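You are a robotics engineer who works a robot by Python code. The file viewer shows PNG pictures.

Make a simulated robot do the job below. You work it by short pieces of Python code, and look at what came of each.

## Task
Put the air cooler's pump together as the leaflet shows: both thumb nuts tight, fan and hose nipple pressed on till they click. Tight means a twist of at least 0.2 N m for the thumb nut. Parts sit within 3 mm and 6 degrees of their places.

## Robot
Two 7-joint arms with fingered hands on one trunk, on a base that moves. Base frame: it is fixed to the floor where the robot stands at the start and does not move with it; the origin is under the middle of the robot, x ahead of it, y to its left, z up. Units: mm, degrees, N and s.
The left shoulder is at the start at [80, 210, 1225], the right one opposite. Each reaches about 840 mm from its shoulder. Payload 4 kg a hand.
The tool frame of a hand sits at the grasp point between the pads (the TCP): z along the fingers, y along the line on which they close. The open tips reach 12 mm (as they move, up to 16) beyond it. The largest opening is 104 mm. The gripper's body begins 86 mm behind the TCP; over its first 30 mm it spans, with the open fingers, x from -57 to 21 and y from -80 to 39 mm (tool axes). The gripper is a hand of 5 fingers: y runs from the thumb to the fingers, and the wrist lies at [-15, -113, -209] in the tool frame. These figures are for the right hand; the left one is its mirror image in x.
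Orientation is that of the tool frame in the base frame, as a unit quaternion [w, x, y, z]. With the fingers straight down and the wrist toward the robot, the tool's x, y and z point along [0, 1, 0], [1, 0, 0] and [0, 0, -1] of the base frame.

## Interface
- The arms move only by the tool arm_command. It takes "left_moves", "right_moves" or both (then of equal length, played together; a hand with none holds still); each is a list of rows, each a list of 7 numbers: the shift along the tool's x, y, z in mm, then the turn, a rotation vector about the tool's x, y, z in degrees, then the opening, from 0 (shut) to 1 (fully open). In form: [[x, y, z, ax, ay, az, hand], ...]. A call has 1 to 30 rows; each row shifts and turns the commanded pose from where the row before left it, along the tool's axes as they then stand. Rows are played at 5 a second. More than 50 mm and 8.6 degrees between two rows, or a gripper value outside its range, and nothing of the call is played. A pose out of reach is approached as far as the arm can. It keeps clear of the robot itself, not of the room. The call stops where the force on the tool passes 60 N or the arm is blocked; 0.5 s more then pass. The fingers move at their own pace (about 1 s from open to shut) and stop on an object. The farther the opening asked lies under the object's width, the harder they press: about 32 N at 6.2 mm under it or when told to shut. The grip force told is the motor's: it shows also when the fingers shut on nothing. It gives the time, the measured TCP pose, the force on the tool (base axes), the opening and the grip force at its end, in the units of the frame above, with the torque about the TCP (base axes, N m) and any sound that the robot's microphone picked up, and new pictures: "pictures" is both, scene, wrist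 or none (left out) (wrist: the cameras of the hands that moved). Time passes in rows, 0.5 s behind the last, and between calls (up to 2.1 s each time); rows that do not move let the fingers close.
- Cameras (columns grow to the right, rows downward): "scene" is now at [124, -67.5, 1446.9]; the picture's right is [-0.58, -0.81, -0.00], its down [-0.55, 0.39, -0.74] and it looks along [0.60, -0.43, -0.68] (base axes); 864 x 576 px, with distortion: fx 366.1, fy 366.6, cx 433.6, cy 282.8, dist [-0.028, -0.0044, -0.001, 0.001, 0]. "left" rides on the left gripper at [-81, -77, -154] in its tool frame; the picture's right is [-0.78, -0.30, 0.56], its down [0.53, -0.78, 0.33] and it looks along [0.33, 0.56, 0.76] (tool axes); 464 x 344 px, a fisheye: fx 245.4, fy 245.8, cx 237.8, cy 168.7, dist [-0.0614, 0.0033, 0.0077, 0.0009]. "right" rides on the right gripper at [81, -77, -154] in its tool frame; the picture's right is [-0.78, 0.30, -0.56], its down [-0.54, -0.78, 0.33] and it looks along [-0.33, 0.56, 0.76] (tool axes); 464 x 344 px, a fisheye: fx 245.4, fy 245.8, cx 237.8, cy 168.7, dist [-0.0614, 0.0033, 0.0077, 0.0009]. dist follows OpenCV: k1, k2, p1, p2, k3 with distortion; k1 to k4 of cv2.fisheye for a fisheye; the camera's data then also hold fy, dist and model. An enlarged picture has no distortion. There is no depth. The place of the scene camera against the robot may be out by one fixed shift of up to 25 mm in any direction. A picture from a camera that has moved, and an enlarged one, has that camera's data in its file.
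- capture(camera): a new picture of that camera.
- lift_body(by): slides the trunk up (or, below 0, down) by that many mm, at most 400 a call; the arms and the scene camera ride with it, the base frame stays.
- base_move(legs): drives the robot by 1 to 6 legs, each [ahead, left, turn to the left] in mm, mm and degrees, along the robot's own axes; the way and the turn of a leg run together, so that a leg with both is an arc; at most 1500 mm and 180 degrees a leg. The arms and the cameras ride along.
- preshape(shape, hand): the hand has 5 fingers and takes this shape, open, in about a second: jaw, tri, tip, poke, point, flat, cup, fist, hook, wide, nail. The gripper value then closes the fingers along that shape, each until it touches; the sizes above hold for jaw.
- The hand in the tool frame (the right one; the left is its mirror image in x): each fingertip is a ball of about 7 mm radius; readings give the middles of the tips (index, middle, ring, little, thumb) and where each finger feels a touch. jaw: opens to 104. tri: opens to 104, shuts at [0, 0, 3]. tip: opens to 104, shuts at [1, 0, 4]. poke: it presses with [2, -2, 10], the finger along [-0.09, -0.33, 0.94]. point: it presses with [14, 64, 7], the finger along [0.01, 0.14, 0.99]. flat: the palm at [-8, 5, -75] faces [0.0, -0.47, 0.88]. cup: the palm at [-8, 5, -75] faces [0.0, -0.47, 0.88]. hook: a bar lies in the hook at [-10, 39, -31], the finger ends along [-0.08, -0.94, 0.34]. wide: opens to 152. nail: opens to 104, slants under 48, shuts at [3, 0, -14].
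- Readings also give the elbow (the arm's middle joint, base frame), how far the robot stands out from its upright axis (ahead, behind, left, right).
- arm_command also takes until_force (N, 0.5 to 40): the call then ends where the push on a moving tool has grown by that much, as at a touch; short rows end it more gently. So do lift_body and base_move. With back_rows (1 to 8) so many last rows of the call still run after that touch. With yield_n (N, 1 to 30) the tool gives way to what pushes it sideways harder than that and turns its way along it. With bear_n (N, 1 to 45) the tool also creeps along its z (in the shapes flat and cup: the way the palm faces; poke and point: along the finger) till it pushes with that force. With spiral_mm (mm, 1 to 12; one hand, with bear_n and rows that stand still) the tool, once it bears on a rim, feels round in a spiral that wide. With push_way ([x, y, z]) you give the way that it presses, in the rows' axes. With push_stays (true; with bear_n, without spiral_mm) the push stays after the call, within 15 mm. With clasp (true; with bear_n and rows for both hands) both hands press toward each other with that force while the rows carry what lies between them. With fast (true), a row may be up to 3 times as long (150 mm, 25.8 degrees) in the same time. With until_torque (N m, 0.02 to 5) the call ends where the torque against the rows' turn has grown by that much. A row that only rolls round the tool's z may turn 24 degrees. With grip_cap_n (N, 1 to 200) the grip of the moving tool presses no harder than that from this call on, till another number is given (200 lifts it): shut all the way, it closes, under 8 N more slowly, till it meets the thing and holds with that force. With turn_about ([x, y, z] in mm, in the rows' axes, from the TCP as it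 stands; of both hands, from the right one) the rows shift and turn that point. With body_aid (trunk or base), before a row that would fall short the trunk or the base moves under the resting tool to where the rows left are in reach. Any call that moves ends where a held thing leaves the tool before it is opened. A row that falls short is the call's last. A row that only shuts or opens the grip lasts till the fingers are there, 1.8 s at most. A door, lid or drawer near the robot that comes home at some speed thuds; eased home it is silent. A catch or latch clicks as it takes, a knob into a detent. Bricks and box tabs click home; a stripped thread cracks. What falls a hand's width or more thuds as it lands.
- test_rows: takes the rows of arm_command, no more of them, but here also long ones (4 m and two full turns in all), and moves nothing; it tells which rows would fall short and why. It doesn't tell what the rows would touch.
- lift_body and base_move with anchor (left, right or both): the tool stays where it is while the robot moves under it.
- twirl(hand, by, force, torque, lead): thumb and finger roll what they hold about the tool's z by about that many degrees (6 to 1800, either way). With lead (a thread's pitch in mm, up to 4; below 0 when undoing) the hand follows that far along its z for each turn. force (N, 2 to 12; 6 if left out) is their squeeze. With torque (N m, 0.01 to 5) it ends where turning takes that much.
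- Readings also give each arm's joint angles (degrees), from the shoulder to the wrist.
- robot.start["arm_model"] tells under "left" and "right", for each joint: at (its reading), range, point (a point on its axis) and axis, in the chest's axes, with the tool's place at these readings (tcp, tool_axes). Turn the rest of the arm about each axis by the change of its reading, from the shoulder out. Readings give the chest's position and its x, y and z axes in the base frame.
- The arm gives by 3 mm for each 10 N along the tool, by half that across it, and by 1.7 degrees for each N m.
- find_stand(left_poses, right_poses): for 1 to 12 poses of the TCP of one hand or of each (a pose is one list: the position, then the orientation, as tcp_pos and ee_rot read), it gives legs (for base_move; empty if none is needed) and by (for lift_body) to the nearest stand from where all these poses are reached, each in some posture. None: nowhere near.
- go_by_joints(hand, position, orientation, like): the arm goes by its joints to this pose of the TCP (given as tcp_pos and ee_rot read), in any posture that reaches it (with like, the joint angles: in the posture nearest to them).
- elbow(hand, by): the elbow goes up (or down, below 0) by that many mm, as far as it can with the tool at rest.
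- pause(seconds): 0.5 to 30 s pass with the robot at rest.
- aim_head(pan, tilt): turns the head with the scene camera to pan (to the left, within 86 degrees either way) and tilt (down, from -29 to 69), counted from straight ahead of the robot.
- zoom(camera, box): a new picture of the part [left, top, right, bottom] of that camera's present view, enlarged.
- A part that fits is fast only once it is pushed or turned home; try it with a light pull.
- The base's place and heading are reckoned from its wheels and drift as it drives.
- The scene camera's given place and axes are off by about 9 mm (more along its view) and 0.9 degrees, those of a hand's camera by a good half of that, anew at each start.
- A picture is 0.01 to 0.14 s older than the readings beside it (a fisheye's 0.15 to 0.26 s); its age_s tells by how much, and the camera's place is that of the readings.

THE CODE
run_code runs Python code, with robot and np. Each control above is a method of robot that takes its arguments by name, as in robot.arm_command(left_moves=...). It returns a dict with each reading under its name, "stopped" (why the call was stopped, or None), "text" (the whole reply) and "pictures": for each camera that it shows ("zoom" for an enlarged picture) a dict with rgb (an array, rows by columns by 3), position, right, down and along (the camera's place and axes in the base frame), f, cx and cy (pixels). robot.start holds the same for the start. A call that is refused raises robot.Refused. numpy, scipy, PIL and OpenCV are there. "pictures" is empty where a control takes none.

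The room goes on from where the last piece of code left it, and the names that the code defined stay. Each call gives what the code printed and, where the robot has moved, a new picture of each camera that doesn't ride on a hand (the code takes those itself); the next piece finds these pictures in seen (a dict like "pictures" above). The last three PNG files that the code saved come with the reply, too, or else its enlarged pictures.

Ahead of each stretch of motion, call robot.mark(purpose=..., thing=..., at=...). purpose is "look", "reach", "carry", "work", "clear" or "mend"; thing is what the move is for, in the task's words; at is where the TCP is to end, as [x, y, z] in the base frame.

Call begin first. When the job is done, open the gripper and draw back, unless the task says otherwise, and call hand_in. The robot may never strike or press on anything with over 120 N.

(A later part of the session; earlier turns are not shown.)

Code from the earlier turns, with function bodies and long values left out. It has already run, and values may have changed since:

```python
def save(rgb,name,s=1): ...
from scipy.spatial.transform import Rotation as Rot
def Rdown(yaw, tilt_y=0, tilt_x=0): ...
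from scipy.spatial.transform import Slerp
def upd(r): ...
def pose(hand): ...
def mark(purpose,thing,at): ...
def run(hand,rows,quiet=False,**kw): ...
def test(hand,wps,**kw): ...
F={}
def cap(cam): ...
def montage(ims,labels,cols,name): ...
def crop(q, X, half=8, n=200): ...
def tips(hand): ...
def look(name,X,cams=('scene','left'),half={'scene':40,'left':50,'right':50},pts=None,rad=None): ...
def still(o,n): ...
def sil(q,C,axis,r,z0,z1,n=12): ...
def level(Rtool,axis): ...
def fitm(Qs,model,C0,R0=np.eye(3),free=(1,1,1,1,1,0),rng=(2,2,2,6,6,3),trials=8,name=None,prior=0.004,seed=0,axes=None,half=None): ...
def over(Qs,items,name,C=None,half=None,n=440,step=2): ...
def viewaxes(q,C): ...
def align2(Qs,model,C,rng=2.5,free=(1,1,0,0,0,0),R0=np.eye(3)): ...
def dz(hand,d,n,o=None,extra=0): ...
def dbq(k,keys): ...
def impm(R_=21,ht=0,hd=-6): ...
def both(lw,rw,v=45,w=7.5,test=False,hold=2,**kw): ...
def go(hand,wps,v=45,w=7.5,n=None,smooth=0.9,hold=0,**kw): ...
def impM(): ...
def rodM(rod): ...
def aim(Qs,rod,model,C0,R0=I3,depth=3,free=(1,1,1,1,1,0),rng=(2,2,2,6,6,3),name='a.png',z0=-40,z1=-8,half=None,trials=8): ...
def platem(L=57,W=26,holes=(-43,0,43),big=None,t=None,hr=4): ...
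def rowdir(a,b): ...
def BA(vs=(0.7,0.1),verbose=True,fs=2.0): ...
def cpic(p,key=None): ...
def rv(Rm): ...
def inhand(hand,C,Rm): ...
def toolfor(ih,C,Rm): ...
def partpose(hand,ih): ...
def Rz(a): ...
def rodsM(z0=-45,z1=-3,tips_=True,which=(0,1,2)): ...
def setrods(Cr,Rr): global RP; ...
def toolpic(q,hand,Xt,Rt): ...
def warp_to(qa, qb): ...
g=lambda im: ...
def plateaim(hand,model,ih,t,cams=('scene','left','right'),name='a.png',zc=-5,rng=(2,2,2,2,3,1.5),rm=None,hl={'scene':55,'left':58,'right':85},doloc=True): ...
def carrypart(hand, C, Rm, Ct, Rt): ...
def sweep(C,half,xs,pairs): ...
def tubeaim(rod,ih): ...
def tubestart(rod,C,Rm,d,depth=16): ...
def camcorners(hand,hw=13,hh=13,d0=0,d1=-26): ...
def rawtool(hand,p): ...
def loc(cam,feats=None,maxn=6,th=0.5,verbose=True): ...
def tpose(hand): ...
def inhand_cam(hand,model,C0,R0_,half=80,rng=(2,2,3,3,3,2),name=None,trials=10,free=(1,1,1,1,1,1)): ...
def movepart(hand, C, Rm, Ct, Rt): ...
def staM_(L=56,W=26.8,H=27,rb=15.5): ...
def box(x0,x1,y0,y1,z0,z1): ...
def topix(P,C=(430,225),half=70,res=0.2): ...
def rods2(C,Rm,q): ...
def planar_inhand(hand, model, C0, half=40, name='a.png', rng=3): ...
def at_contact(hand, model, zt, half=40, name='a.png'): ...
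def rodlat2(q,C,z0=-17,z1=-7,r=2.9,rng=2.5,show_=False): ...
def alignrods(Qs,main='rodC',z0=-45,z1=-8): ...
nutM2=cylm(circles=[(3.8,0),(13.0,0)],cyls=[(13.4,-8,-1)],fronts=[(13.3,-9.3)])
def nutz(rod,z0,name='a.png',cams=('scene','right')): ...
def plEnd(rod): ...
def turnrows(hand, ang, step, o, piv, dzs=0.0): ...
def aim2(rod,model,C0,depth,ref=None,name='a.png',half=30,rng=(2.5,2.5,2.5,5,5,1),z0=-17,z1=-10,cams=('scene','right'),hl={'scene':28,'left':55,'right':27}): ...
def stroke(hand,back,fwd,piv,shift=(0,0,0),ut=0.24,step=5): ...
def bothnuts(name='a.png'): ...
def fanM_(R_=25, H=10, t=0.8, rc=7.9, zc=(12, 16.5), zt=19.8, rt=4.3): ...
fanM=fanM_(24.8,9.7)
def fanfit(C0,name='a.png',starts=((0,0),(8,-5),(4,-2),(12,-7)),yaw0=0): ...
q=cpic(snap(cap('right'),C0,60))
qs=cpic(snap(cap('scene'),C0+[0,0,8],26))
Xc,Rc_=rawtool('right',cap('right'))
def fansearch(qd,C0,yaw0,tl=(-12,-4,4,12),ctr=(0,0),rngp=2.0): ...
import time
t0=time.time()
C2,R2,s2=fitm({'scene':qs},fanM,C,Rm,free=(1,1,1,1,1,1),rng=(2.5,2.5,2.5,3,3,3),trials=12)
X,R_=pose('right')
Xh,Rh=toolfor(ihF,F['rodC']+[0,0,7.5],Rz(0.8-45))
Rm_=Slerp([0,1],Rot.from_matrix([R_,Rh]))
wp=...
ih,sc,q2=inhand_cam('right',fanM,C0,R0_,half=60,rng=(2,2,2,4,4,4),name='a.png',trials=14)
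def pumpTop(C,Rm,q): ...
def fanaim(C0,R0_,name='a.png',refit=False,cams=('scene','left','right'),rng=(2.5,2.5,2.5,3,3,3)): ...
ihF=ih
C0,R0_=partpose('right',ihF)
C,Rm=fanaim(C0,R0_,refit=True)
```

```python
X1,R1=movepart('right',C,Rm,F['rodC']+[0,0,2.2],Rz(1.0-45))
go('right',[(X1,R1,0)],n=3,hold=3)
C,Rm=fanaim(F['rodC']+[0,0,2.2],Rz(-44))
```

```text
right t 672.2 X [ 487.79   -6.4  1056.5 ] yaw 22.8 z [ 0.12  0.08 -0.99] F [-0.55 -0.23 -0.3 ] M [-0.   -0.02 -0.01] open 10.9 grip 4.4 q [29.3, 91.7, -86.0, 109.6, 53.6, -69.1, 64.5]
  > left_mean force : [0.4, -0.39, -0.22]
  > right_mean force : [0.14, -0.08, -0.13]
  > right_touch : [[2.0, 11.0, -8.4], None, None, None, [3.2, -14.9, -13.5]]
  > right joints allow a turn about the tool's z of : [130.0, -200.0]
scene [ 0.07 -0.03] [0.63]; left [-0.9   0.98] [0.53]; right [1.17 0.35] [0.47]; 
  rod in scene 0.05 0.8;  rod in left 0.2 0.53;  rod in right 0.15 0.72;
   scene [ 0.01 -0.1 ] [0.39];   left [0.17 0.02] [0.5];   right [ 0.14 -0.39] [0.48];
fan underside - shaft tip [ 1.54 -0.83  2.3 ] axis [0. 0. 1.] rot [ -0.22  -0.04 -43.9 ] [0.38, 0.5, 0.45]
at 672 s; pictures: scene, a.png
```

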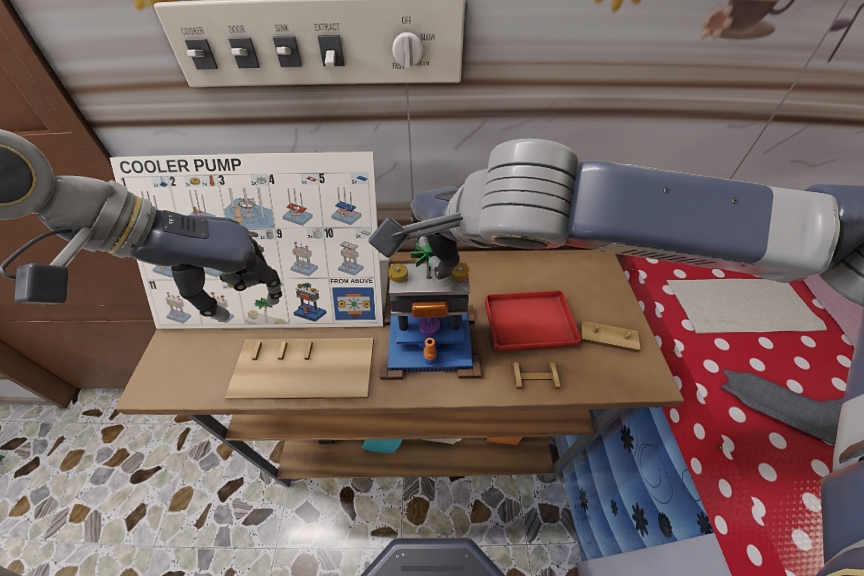

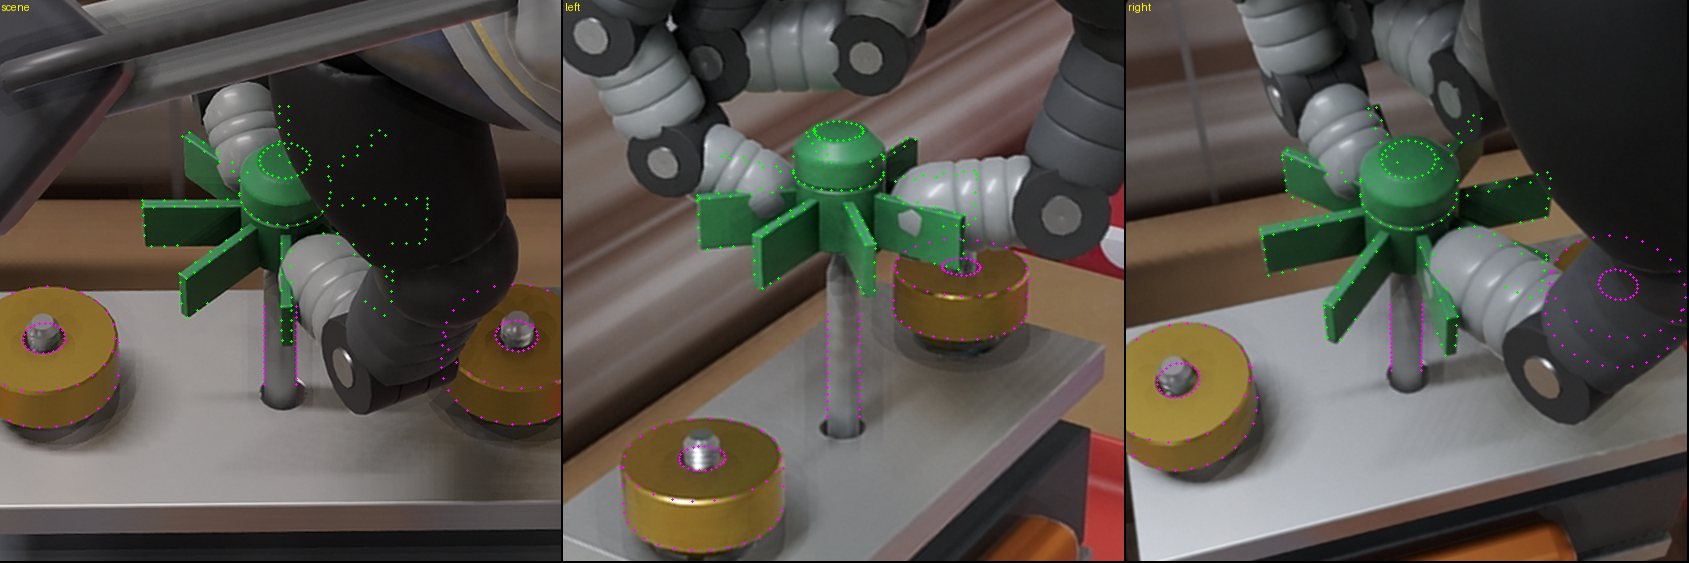

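```python
mark('work','fan',pose('right')[0]-[0,0,15])
r=run('right',dz('right',[-1.45,0.8,-0.6],1)+still(0,2)+dz('right',-6,3)+dz('right',-9,4)+still(0,1),until_force=2.0); print(tips('right'))
C0,R0_=partpose('right',ihF)
C,Rm=fanaim(np.r_[F['rodC'][:2],C0[2]],Rz(-44),rng=(1.5,1.5,3.5,4,4,3))
```

```text
right t 674.6 X [ 487.83   -7.79 1046.5 ] yaw 22.8 z [ 0.12  0.08 -0.99] F [ 0.38  0.38 -0.6 ] M [0.02 0.01 0.01] open 10.9 grip 4.1 q [29.2, 90.3, -87.2, 110.1, 51.6, -68.9, 65.3]
STOPPED: stopped in row 9 (right hand): the force on the tool changed by as much as was asked; the commanded pose now lies on the row's line, as far along as the tool got
  > right_touch : [[1.6, 10.7, -9.2], None, None, None, [3.5, -15.5, -12.4]]
  > right joints allow a turn about the tool's z of : [130.0, -200.0]
  > stopped in row 9 (right hand) : the force on the tool changed by as much as was asked; the commanded pose now lies on the row's line, as far along as the tool got
[[  3.4  13.9 -10.7]
 [ -9.   -3.5 -55. ]
 [-25.2  -5.7 -61.8]
 [-37.2  -7.2 -68.3]
 [  1.9 -16.9 -14.1]]
scene [0.08 0.03] [0.56]; left [-1.02  1.24] [0.47]; right [1.6  0.28] [0.43]; 
  rod in scene -0.0 0.68;  rod in left -0.0 0.55;  rod in right -0.0 0.59;
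   scene [ 0.05 -0.01] [0.38];   left [0.01 0.  ] [0.53];   right [ 0.1  -0.08] [0.5];
fan underside - shaft tip [-0.13 -0.13 -7.69] axis [0.01 0.   1.  ] rot [ -0.34   0.15 -43.91] [0.38, 0.53, 0.5]
at 678 s; pictures: scene, a.png
```

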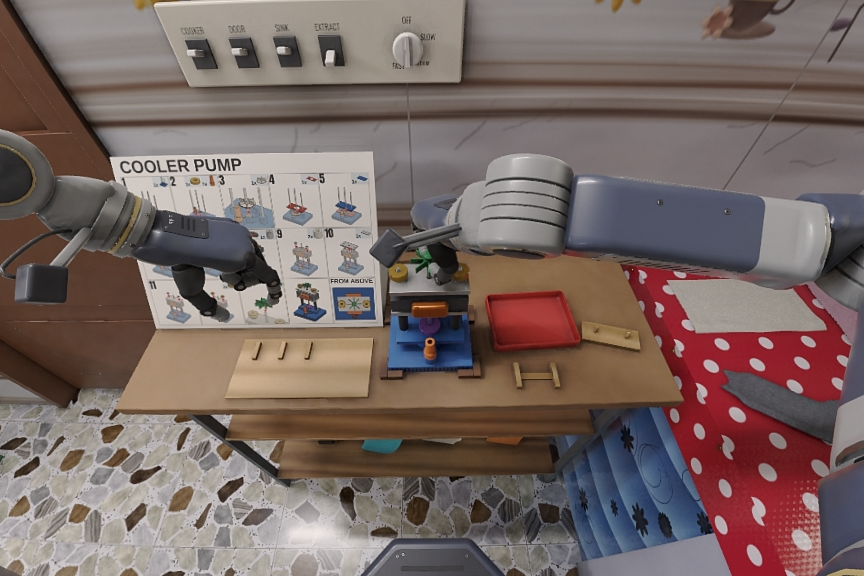

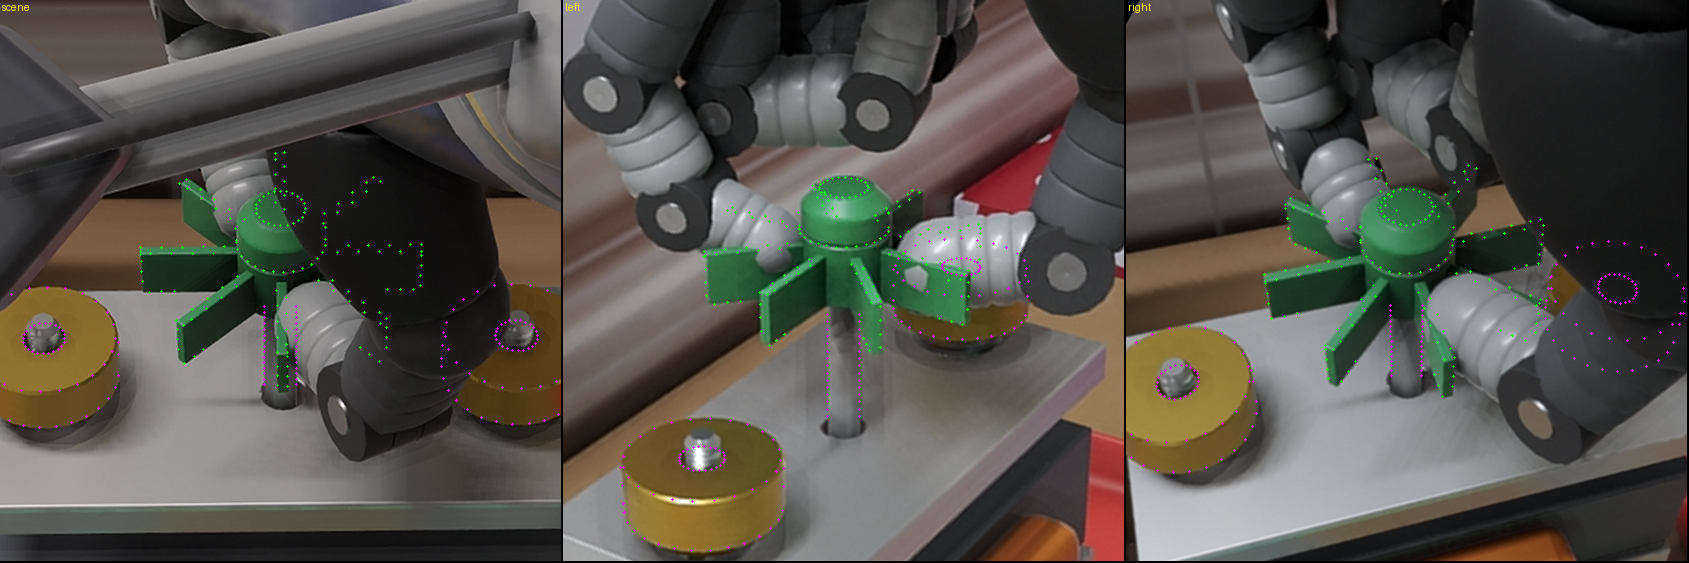

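```python
r=run('right',still(0,1)+dz('right',-10.5,7)+still(0,1),until_force=14,grip_cap_n=8); print(tips('right'))
C0,R0_=partpose('right',ihF)
C,Rm=fanaim(np.r_[F['rodC'][:2],1049],Rz(-44),rng=(1.5,1.5,3.5,4,4,4))
```

```text
right t 682.9 X [ 487.39   -6.24 1040.4 ] yaw 22.9 z [ 0.13  0.08 -0.99] F [ 1.53 -0.54 10.8 ] M [0.08 0.08 0.01] open 11.2 grip 7.9 q [29.2, 89.1, -88.0, 110.1, 49.8, -68.3, 65.8]
  > right_touch : [[1.9, 11.1, -10.2], None, None, None, [2.6, -13.7, -15.4]]
  > right joints allow a turn about the tool's z of : [130.0, -200.0]
  > heard : snap
[[  3.2  13.1 -12.2]
 [ -7.5  -1.2 -59. ]
 [-25.8  -4.7 -65. ]
 [-37.2  -5.2 -69.7]
 [  1.7 -16.1 -14.9]]
scene [ 0.07 -0.  ] [0.46]; left [-0.97  0.98] [0.46]; right [ 2.01 -0.54] [0.39]; 
  rod in scene 1.85 0.52;  rod in left -0.0 0.53;  rod in right 0.15 0.52;
   scene [-1.6  -0.41] [0.33];   left [-0.03  0.03] [0.52];   right [ 0.29 -0.28] [0.49];
fan underside - shaft tip [ -0.28   0.4  -11.83] axis [-0.01  0.    1.  ] rot [  0.06  -0.45 -44.08] [0.19, 0.52, 0.46]
at 683 s; pictures: scene, a.png
```

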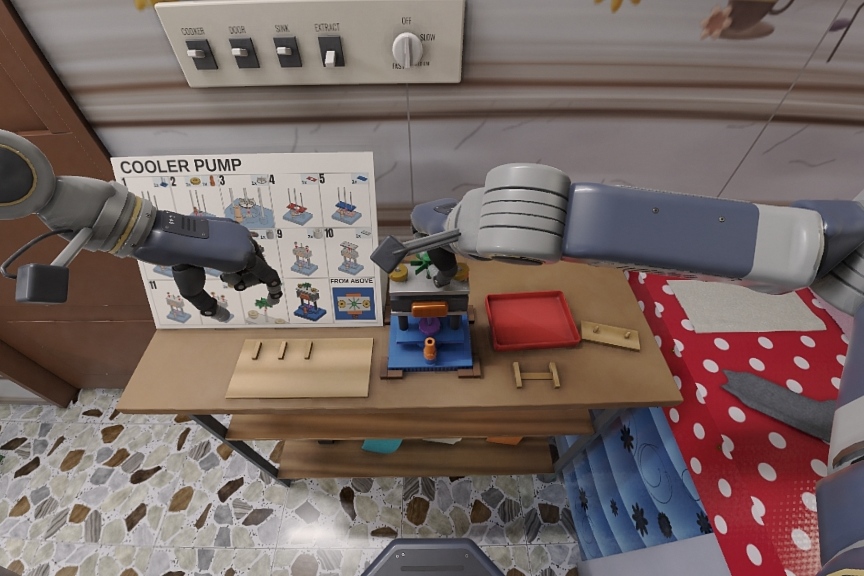

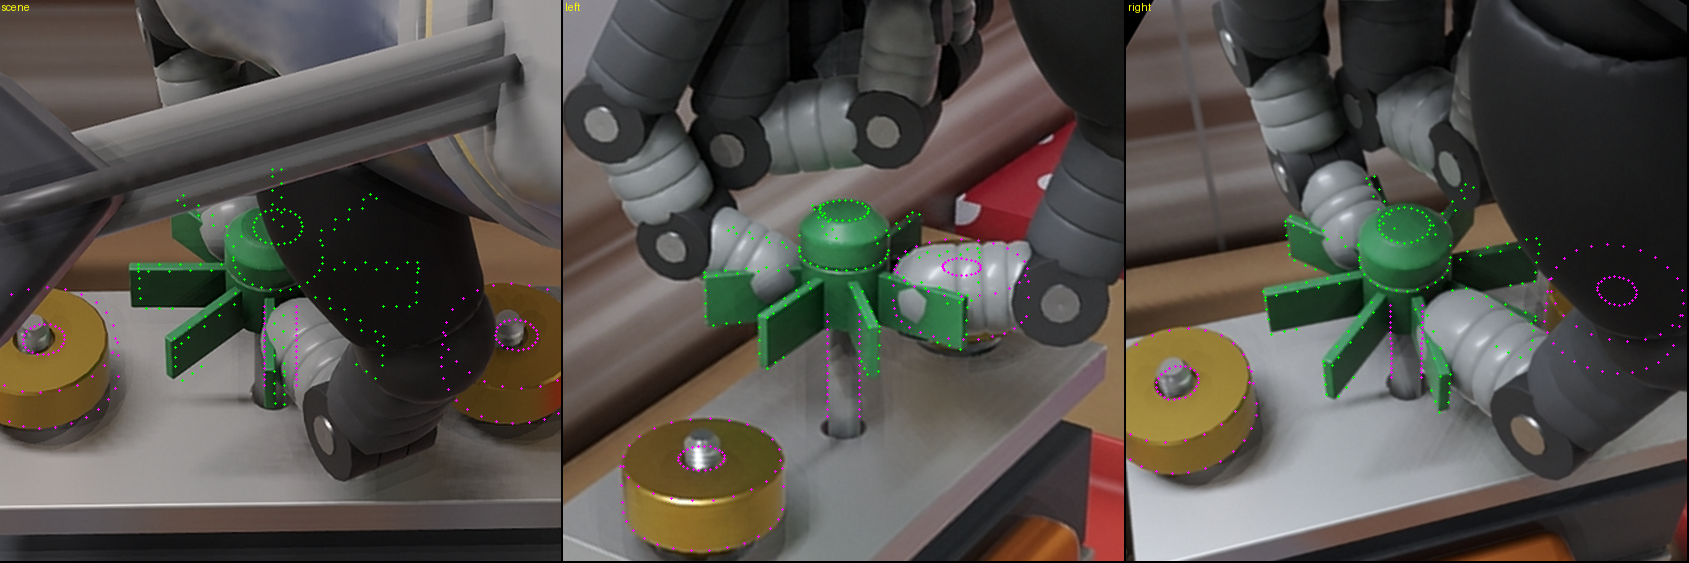

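```python
r=run('right',dz('right',6.0,4)+still(0,3)); print(tips('right'))
C,Rm=fanaim(np.r_[F['rodC'][:2],1048],Rz(-44),rng=(1.0,1.0,2.5,3,3,4),cams=('left','right'))
```

```text
right t 684.4 X [ 486.51   -5.96 1040.6 ] yaw 22.7 z [ 0.12  0.08 -0.99] F [ 3.54  2.15 -0.1 ] M [ 0.03  0.03 -0.02] open 10.3 grip 8.4 q [29.1, 89.4, -87.7, 110.1, 50.5, -68.9, 65.6]
  > left_mean force : [-0.07, 0.02, 0.04]
  > right_mean force : [2.33, 0.48, -0.46]
  > right_touch : [[1.7, 11.1, -8.5], None, None, None, [3.4, -13.4, -12.2]]
  > right joints allow a turn about the tool's z of : [130.0, -200.0]
[[  3.   13.  -11.2]
 [ -7.5  -1.2 -59. ]
 [-25.8  -4.7 -65. ]
 [-37.2  -5.2 -69.7]
 [  1.7 -17.4 -15. ]]
left [-0.88  1.07] [0.46]; right [ 2.47 -0.96] [0.4]; 
  rod in left 0.05 0.52;  rod in right 0.15 0.53;
   left [0.   0.01] [0.51];   right [-0.   -0.01] [0.51];
fan underside - shaft tip [  0.06  -0.   -12.02] axis [-0.  0.  1.] rot [ -0.    -0.08 -44.43] [0.51, 0.51]
at 684 s; pictures: scene, a.png
```

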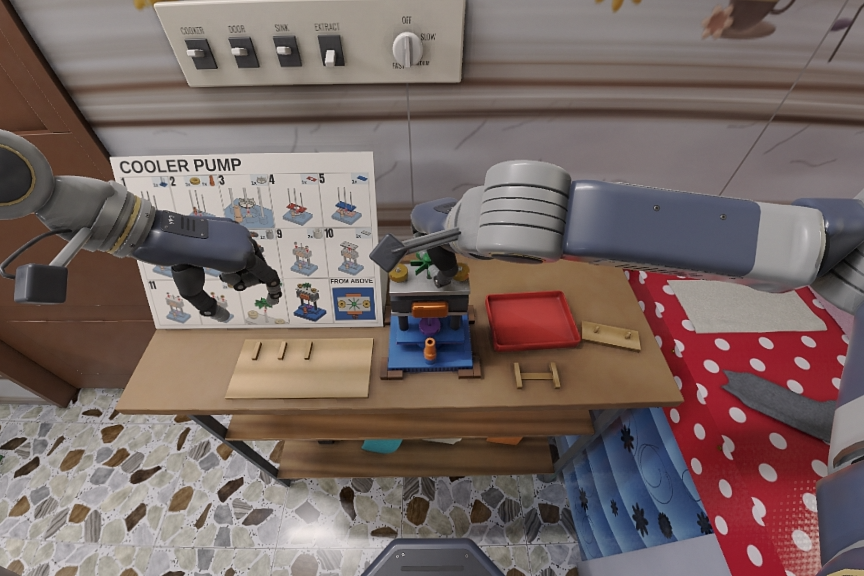

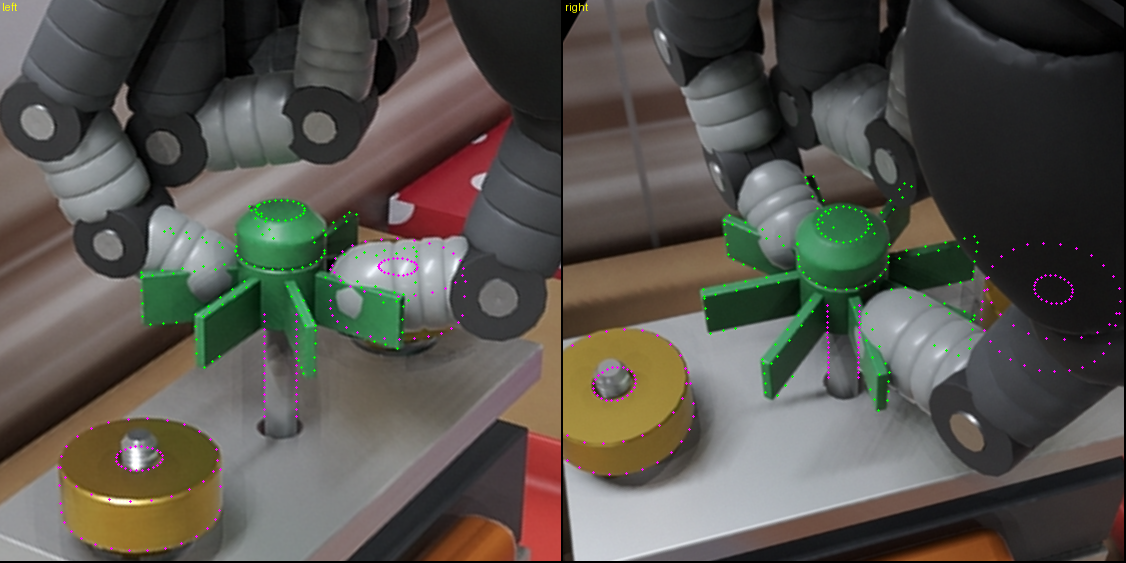

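```python
r=run('right',dz('right',[0.6,0.2,2.0],2)+still(0,3)); print(tips('right'))
C,Rm=fanaim(np.r_[F['rodC'][:2],1048],Rz(-44),rng=(1.0,1.0,2.5,3,3,4),cams=('left','right'))
```

```text
right t 685.5 X [ 486.79   -5.84 1040.9 ] yaw 22.7 z [ 0.12  0.08 -0.99] F [ 0.36  0.69 -3.7 ] M [0.01 0.06 0.  ] open 9.5 grip 8.1 q [29.1, 89.4, -87.6, 110.0, 50.7, -68.8, 65.4]
  > left_mean force : [0.3, 0.06, 0.17]
  > right_mean force : [0.3, 0.67, -3.06]
  > right_touch : [[1.9, 11.5, -8.1], None, None, None, [2.8, -13.9, -13.2]]
  > right joints allow a turn about the tool's z of : [130.0, -200.0]
[[  3.   13.  -11.2]
 [ -7.5  -1.2 -59. ]
 [-25.8  -4.7 -65. ]
 [-37.2  -5.2 -69.7]
 [  2.4 -17.1 -13.8]]
left [-0.97  1.13] [0.45]; right [ 2.37 -1.16] [0.42]; 
  rod in left -0.05 0.5;  rod in right 0.05 0.55;
   left [-0.01 -0.01] [0.5];   right [-0.    0.01] [0.51];
fan underside - shaft tip [  0.05  -0.04 -12.13] axis [0.01 0.   1.  ] rot [ -0.28   0.5  -44.47] [0.5, 0.51]
at 686 s; pictures: scene, a.png
```

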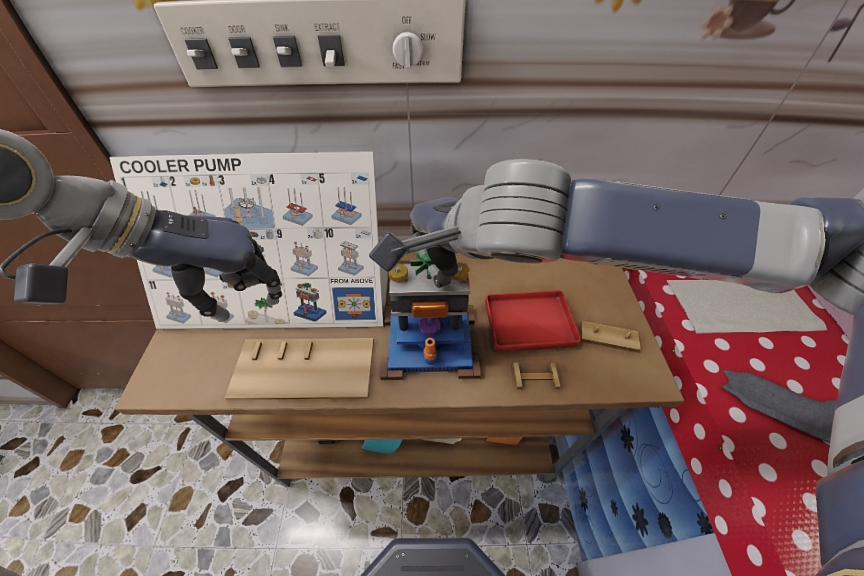

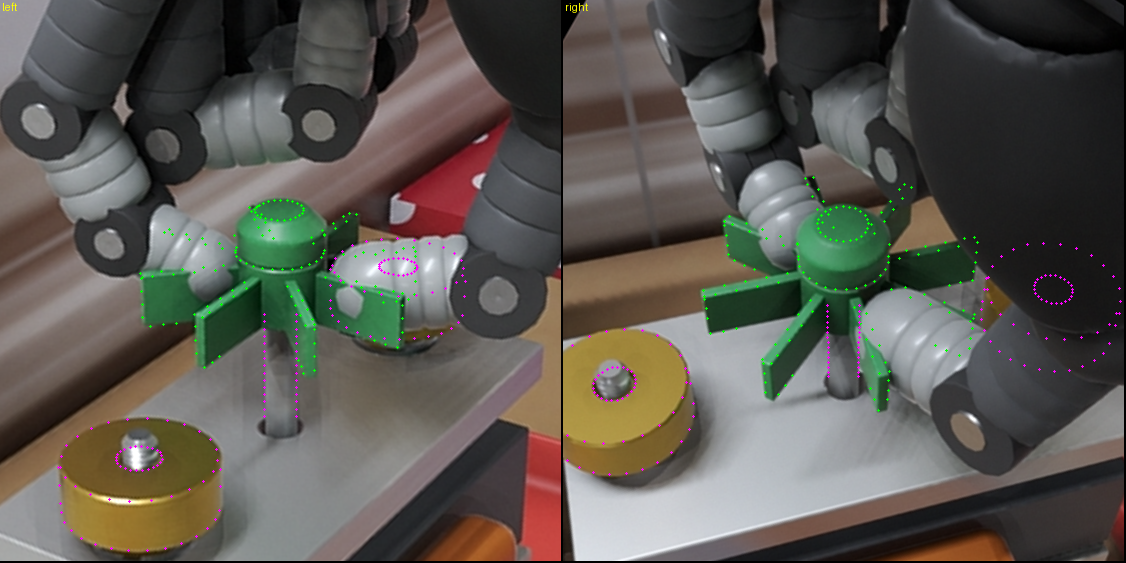

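```python
X,R_=pose('right'); XE=np.array([400,-230,1075.]); mark('clear','fan',XE)
r=run('right',[[0,0,0,0,0,0,0.47]],grip_cap_n=200)
assert not r.get('right_touch')
X,R_=pose('right')
go('right',[(X+[0,0,48],R_,0.47),(X+[-25,-75,58],Rdown(38,0,-4),0.7),(XE,Rdown(62),1.0)],v=40,hold=2)
p=cap('scene'); save(p['rgb'],'s.png',2)
Q=look(None,[484,-4,965],cams=('scene','left','right'),half={'scene':75,'left':90,'right':90})
ims=[crop(q,[478,-4,965],125,700)[0] for q in Q.values()]; montage(ims,list(Q),3,'a.png')
```

```text
right t 686.7 X [ 486.91   -6.12 1042.6 ] yaw 22.8 z [ 0.12  0.08 -0.99] F [-0.22  0.01  0.  ] M [-0.    0.01 -0.02] open 48.6 grip 0.1 q [29.0, 89.6, -87.4, 109.9, 50.8, -68.9, 65.3]
  > left_mean force : [0.13, -0.11, 0.18]
  > right_mean force : [0.26, 0.31, -1.24]
  > right joints allow a turn about the tool's z of : [130.0, -200.0]
right t 689.6 X [ 401.9  -230.69 1074.  ] yaw 62.1 z [-0.01  0.   -1.  ] F [-0.11 -0.26  0.  ] M [ 0.01  0.02 -0.03] open 103.9 grip 0.1 q [74.9, 80.4, -69.3, 110.1, 105.3, -79.7, -26.9]
  > left_mean force : [-0.06, 0.06, 0.28]
  > right_mean force : [0.11, 0.08, -0.09]
  > right joints allow a turn about the tool's z of : [80.0, -110.0]
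at 690 s; pictures: scene, s.png
```

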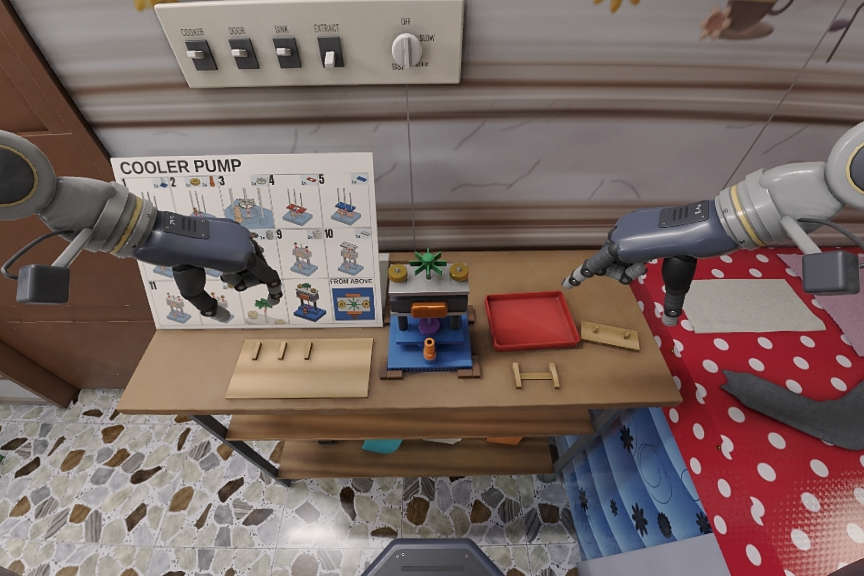

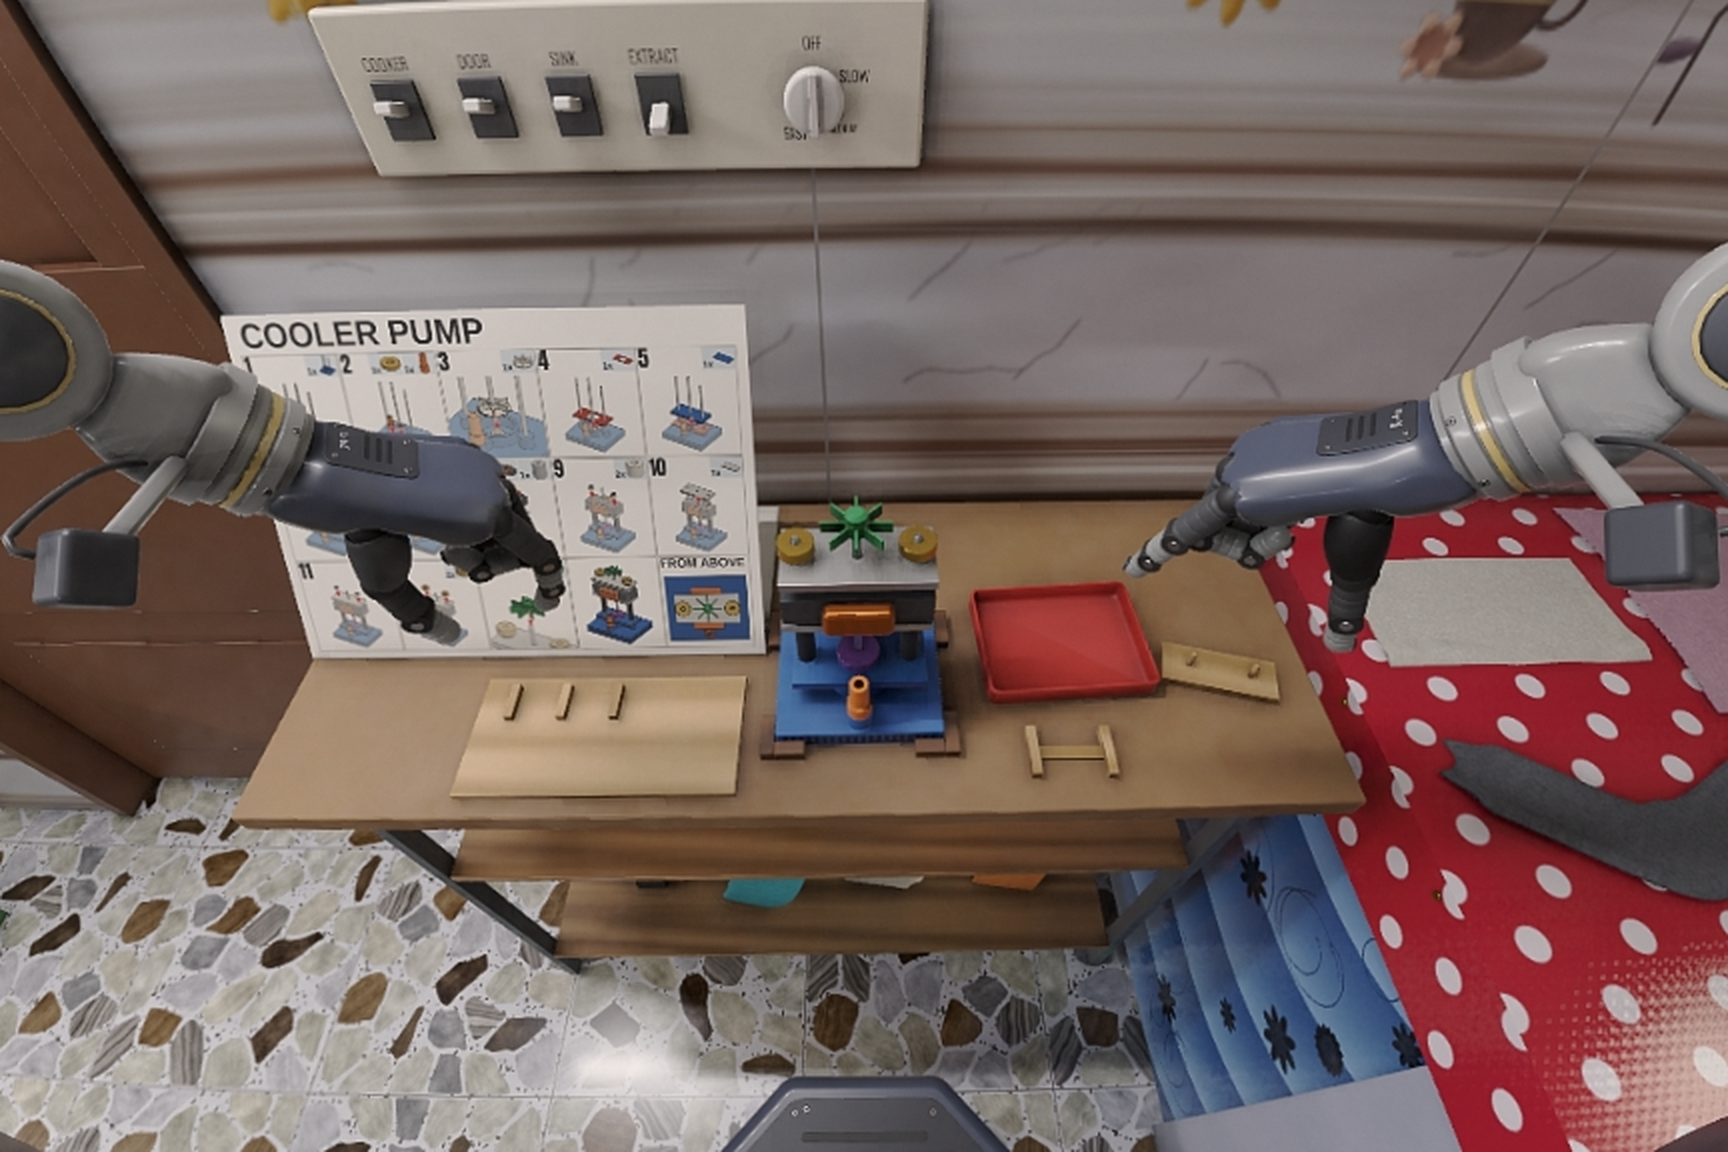

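```python
from PIL import Image
r = robot.capture(camera="scene")
p = r["pictures"]["scene"]
Image.fromarray(np.asarray(p["rgb"]).astype(np.uint8)).save("final_scene.png")
print(r["text"][:1500])
import os
print([f for f in os.listdir('.') if f.endswith('.png')][:40])
try:
    Image.open("a.png").save("final_close.png")
except Exception as e:
    print(e)
```

```text
taken
['p1.png', 'final_scene.png', 'leaf.png', 'a.png', 'p2.png', 'c.png', 's.png', 'tmp.png', 'b.png']
at 690 s; pictures: final_scene.png
```

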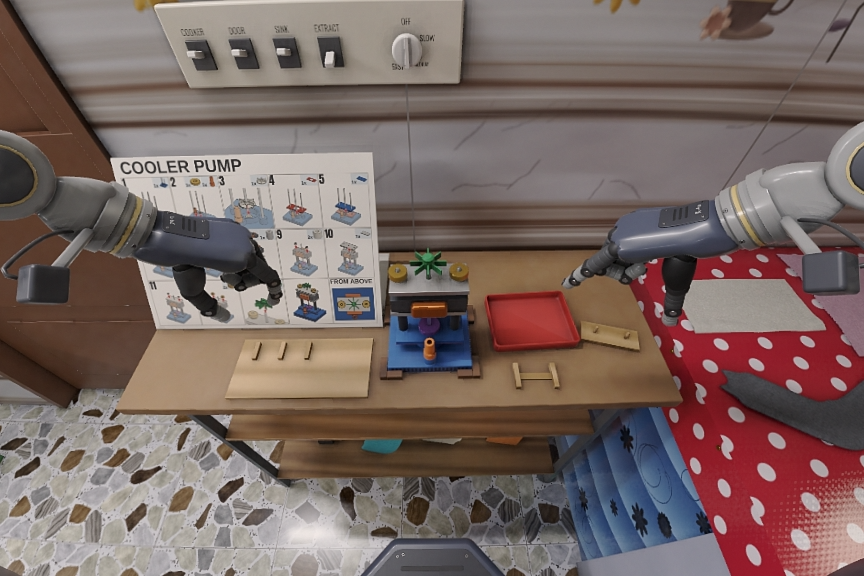

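```python
z1 = robot.zoom(camera="scene", box=[350,235,510,390])["pictures"]["zoom"]["rgb"]
z2 = robot.zoom(camera="scene", box=[240,240,390,335])["pictures"]["zoom"]["rgb"]
Image.fromarray(np.asarray(z1).astype(np.uint8)).save("z1.png")
Image.fromarray(np.asarray(z2).astype(np.uint8)).save("z2.png")
```

```text
at 690 s; pictures: z1.png, z2.png
```

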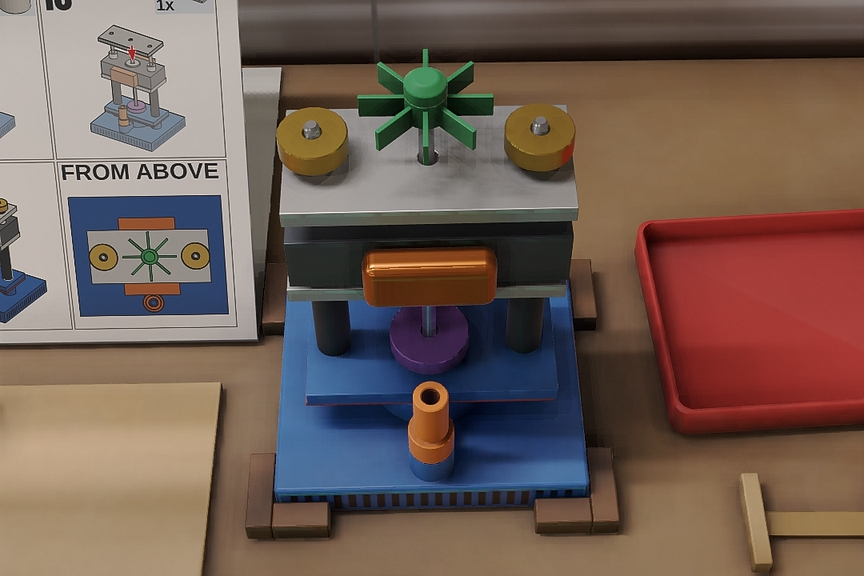

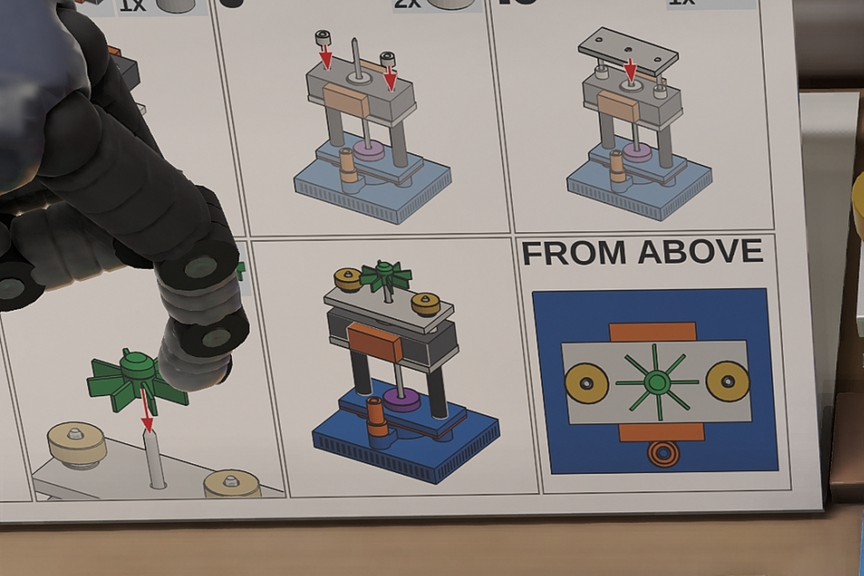

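Request:
hand_in()

```text
Handed in.
```

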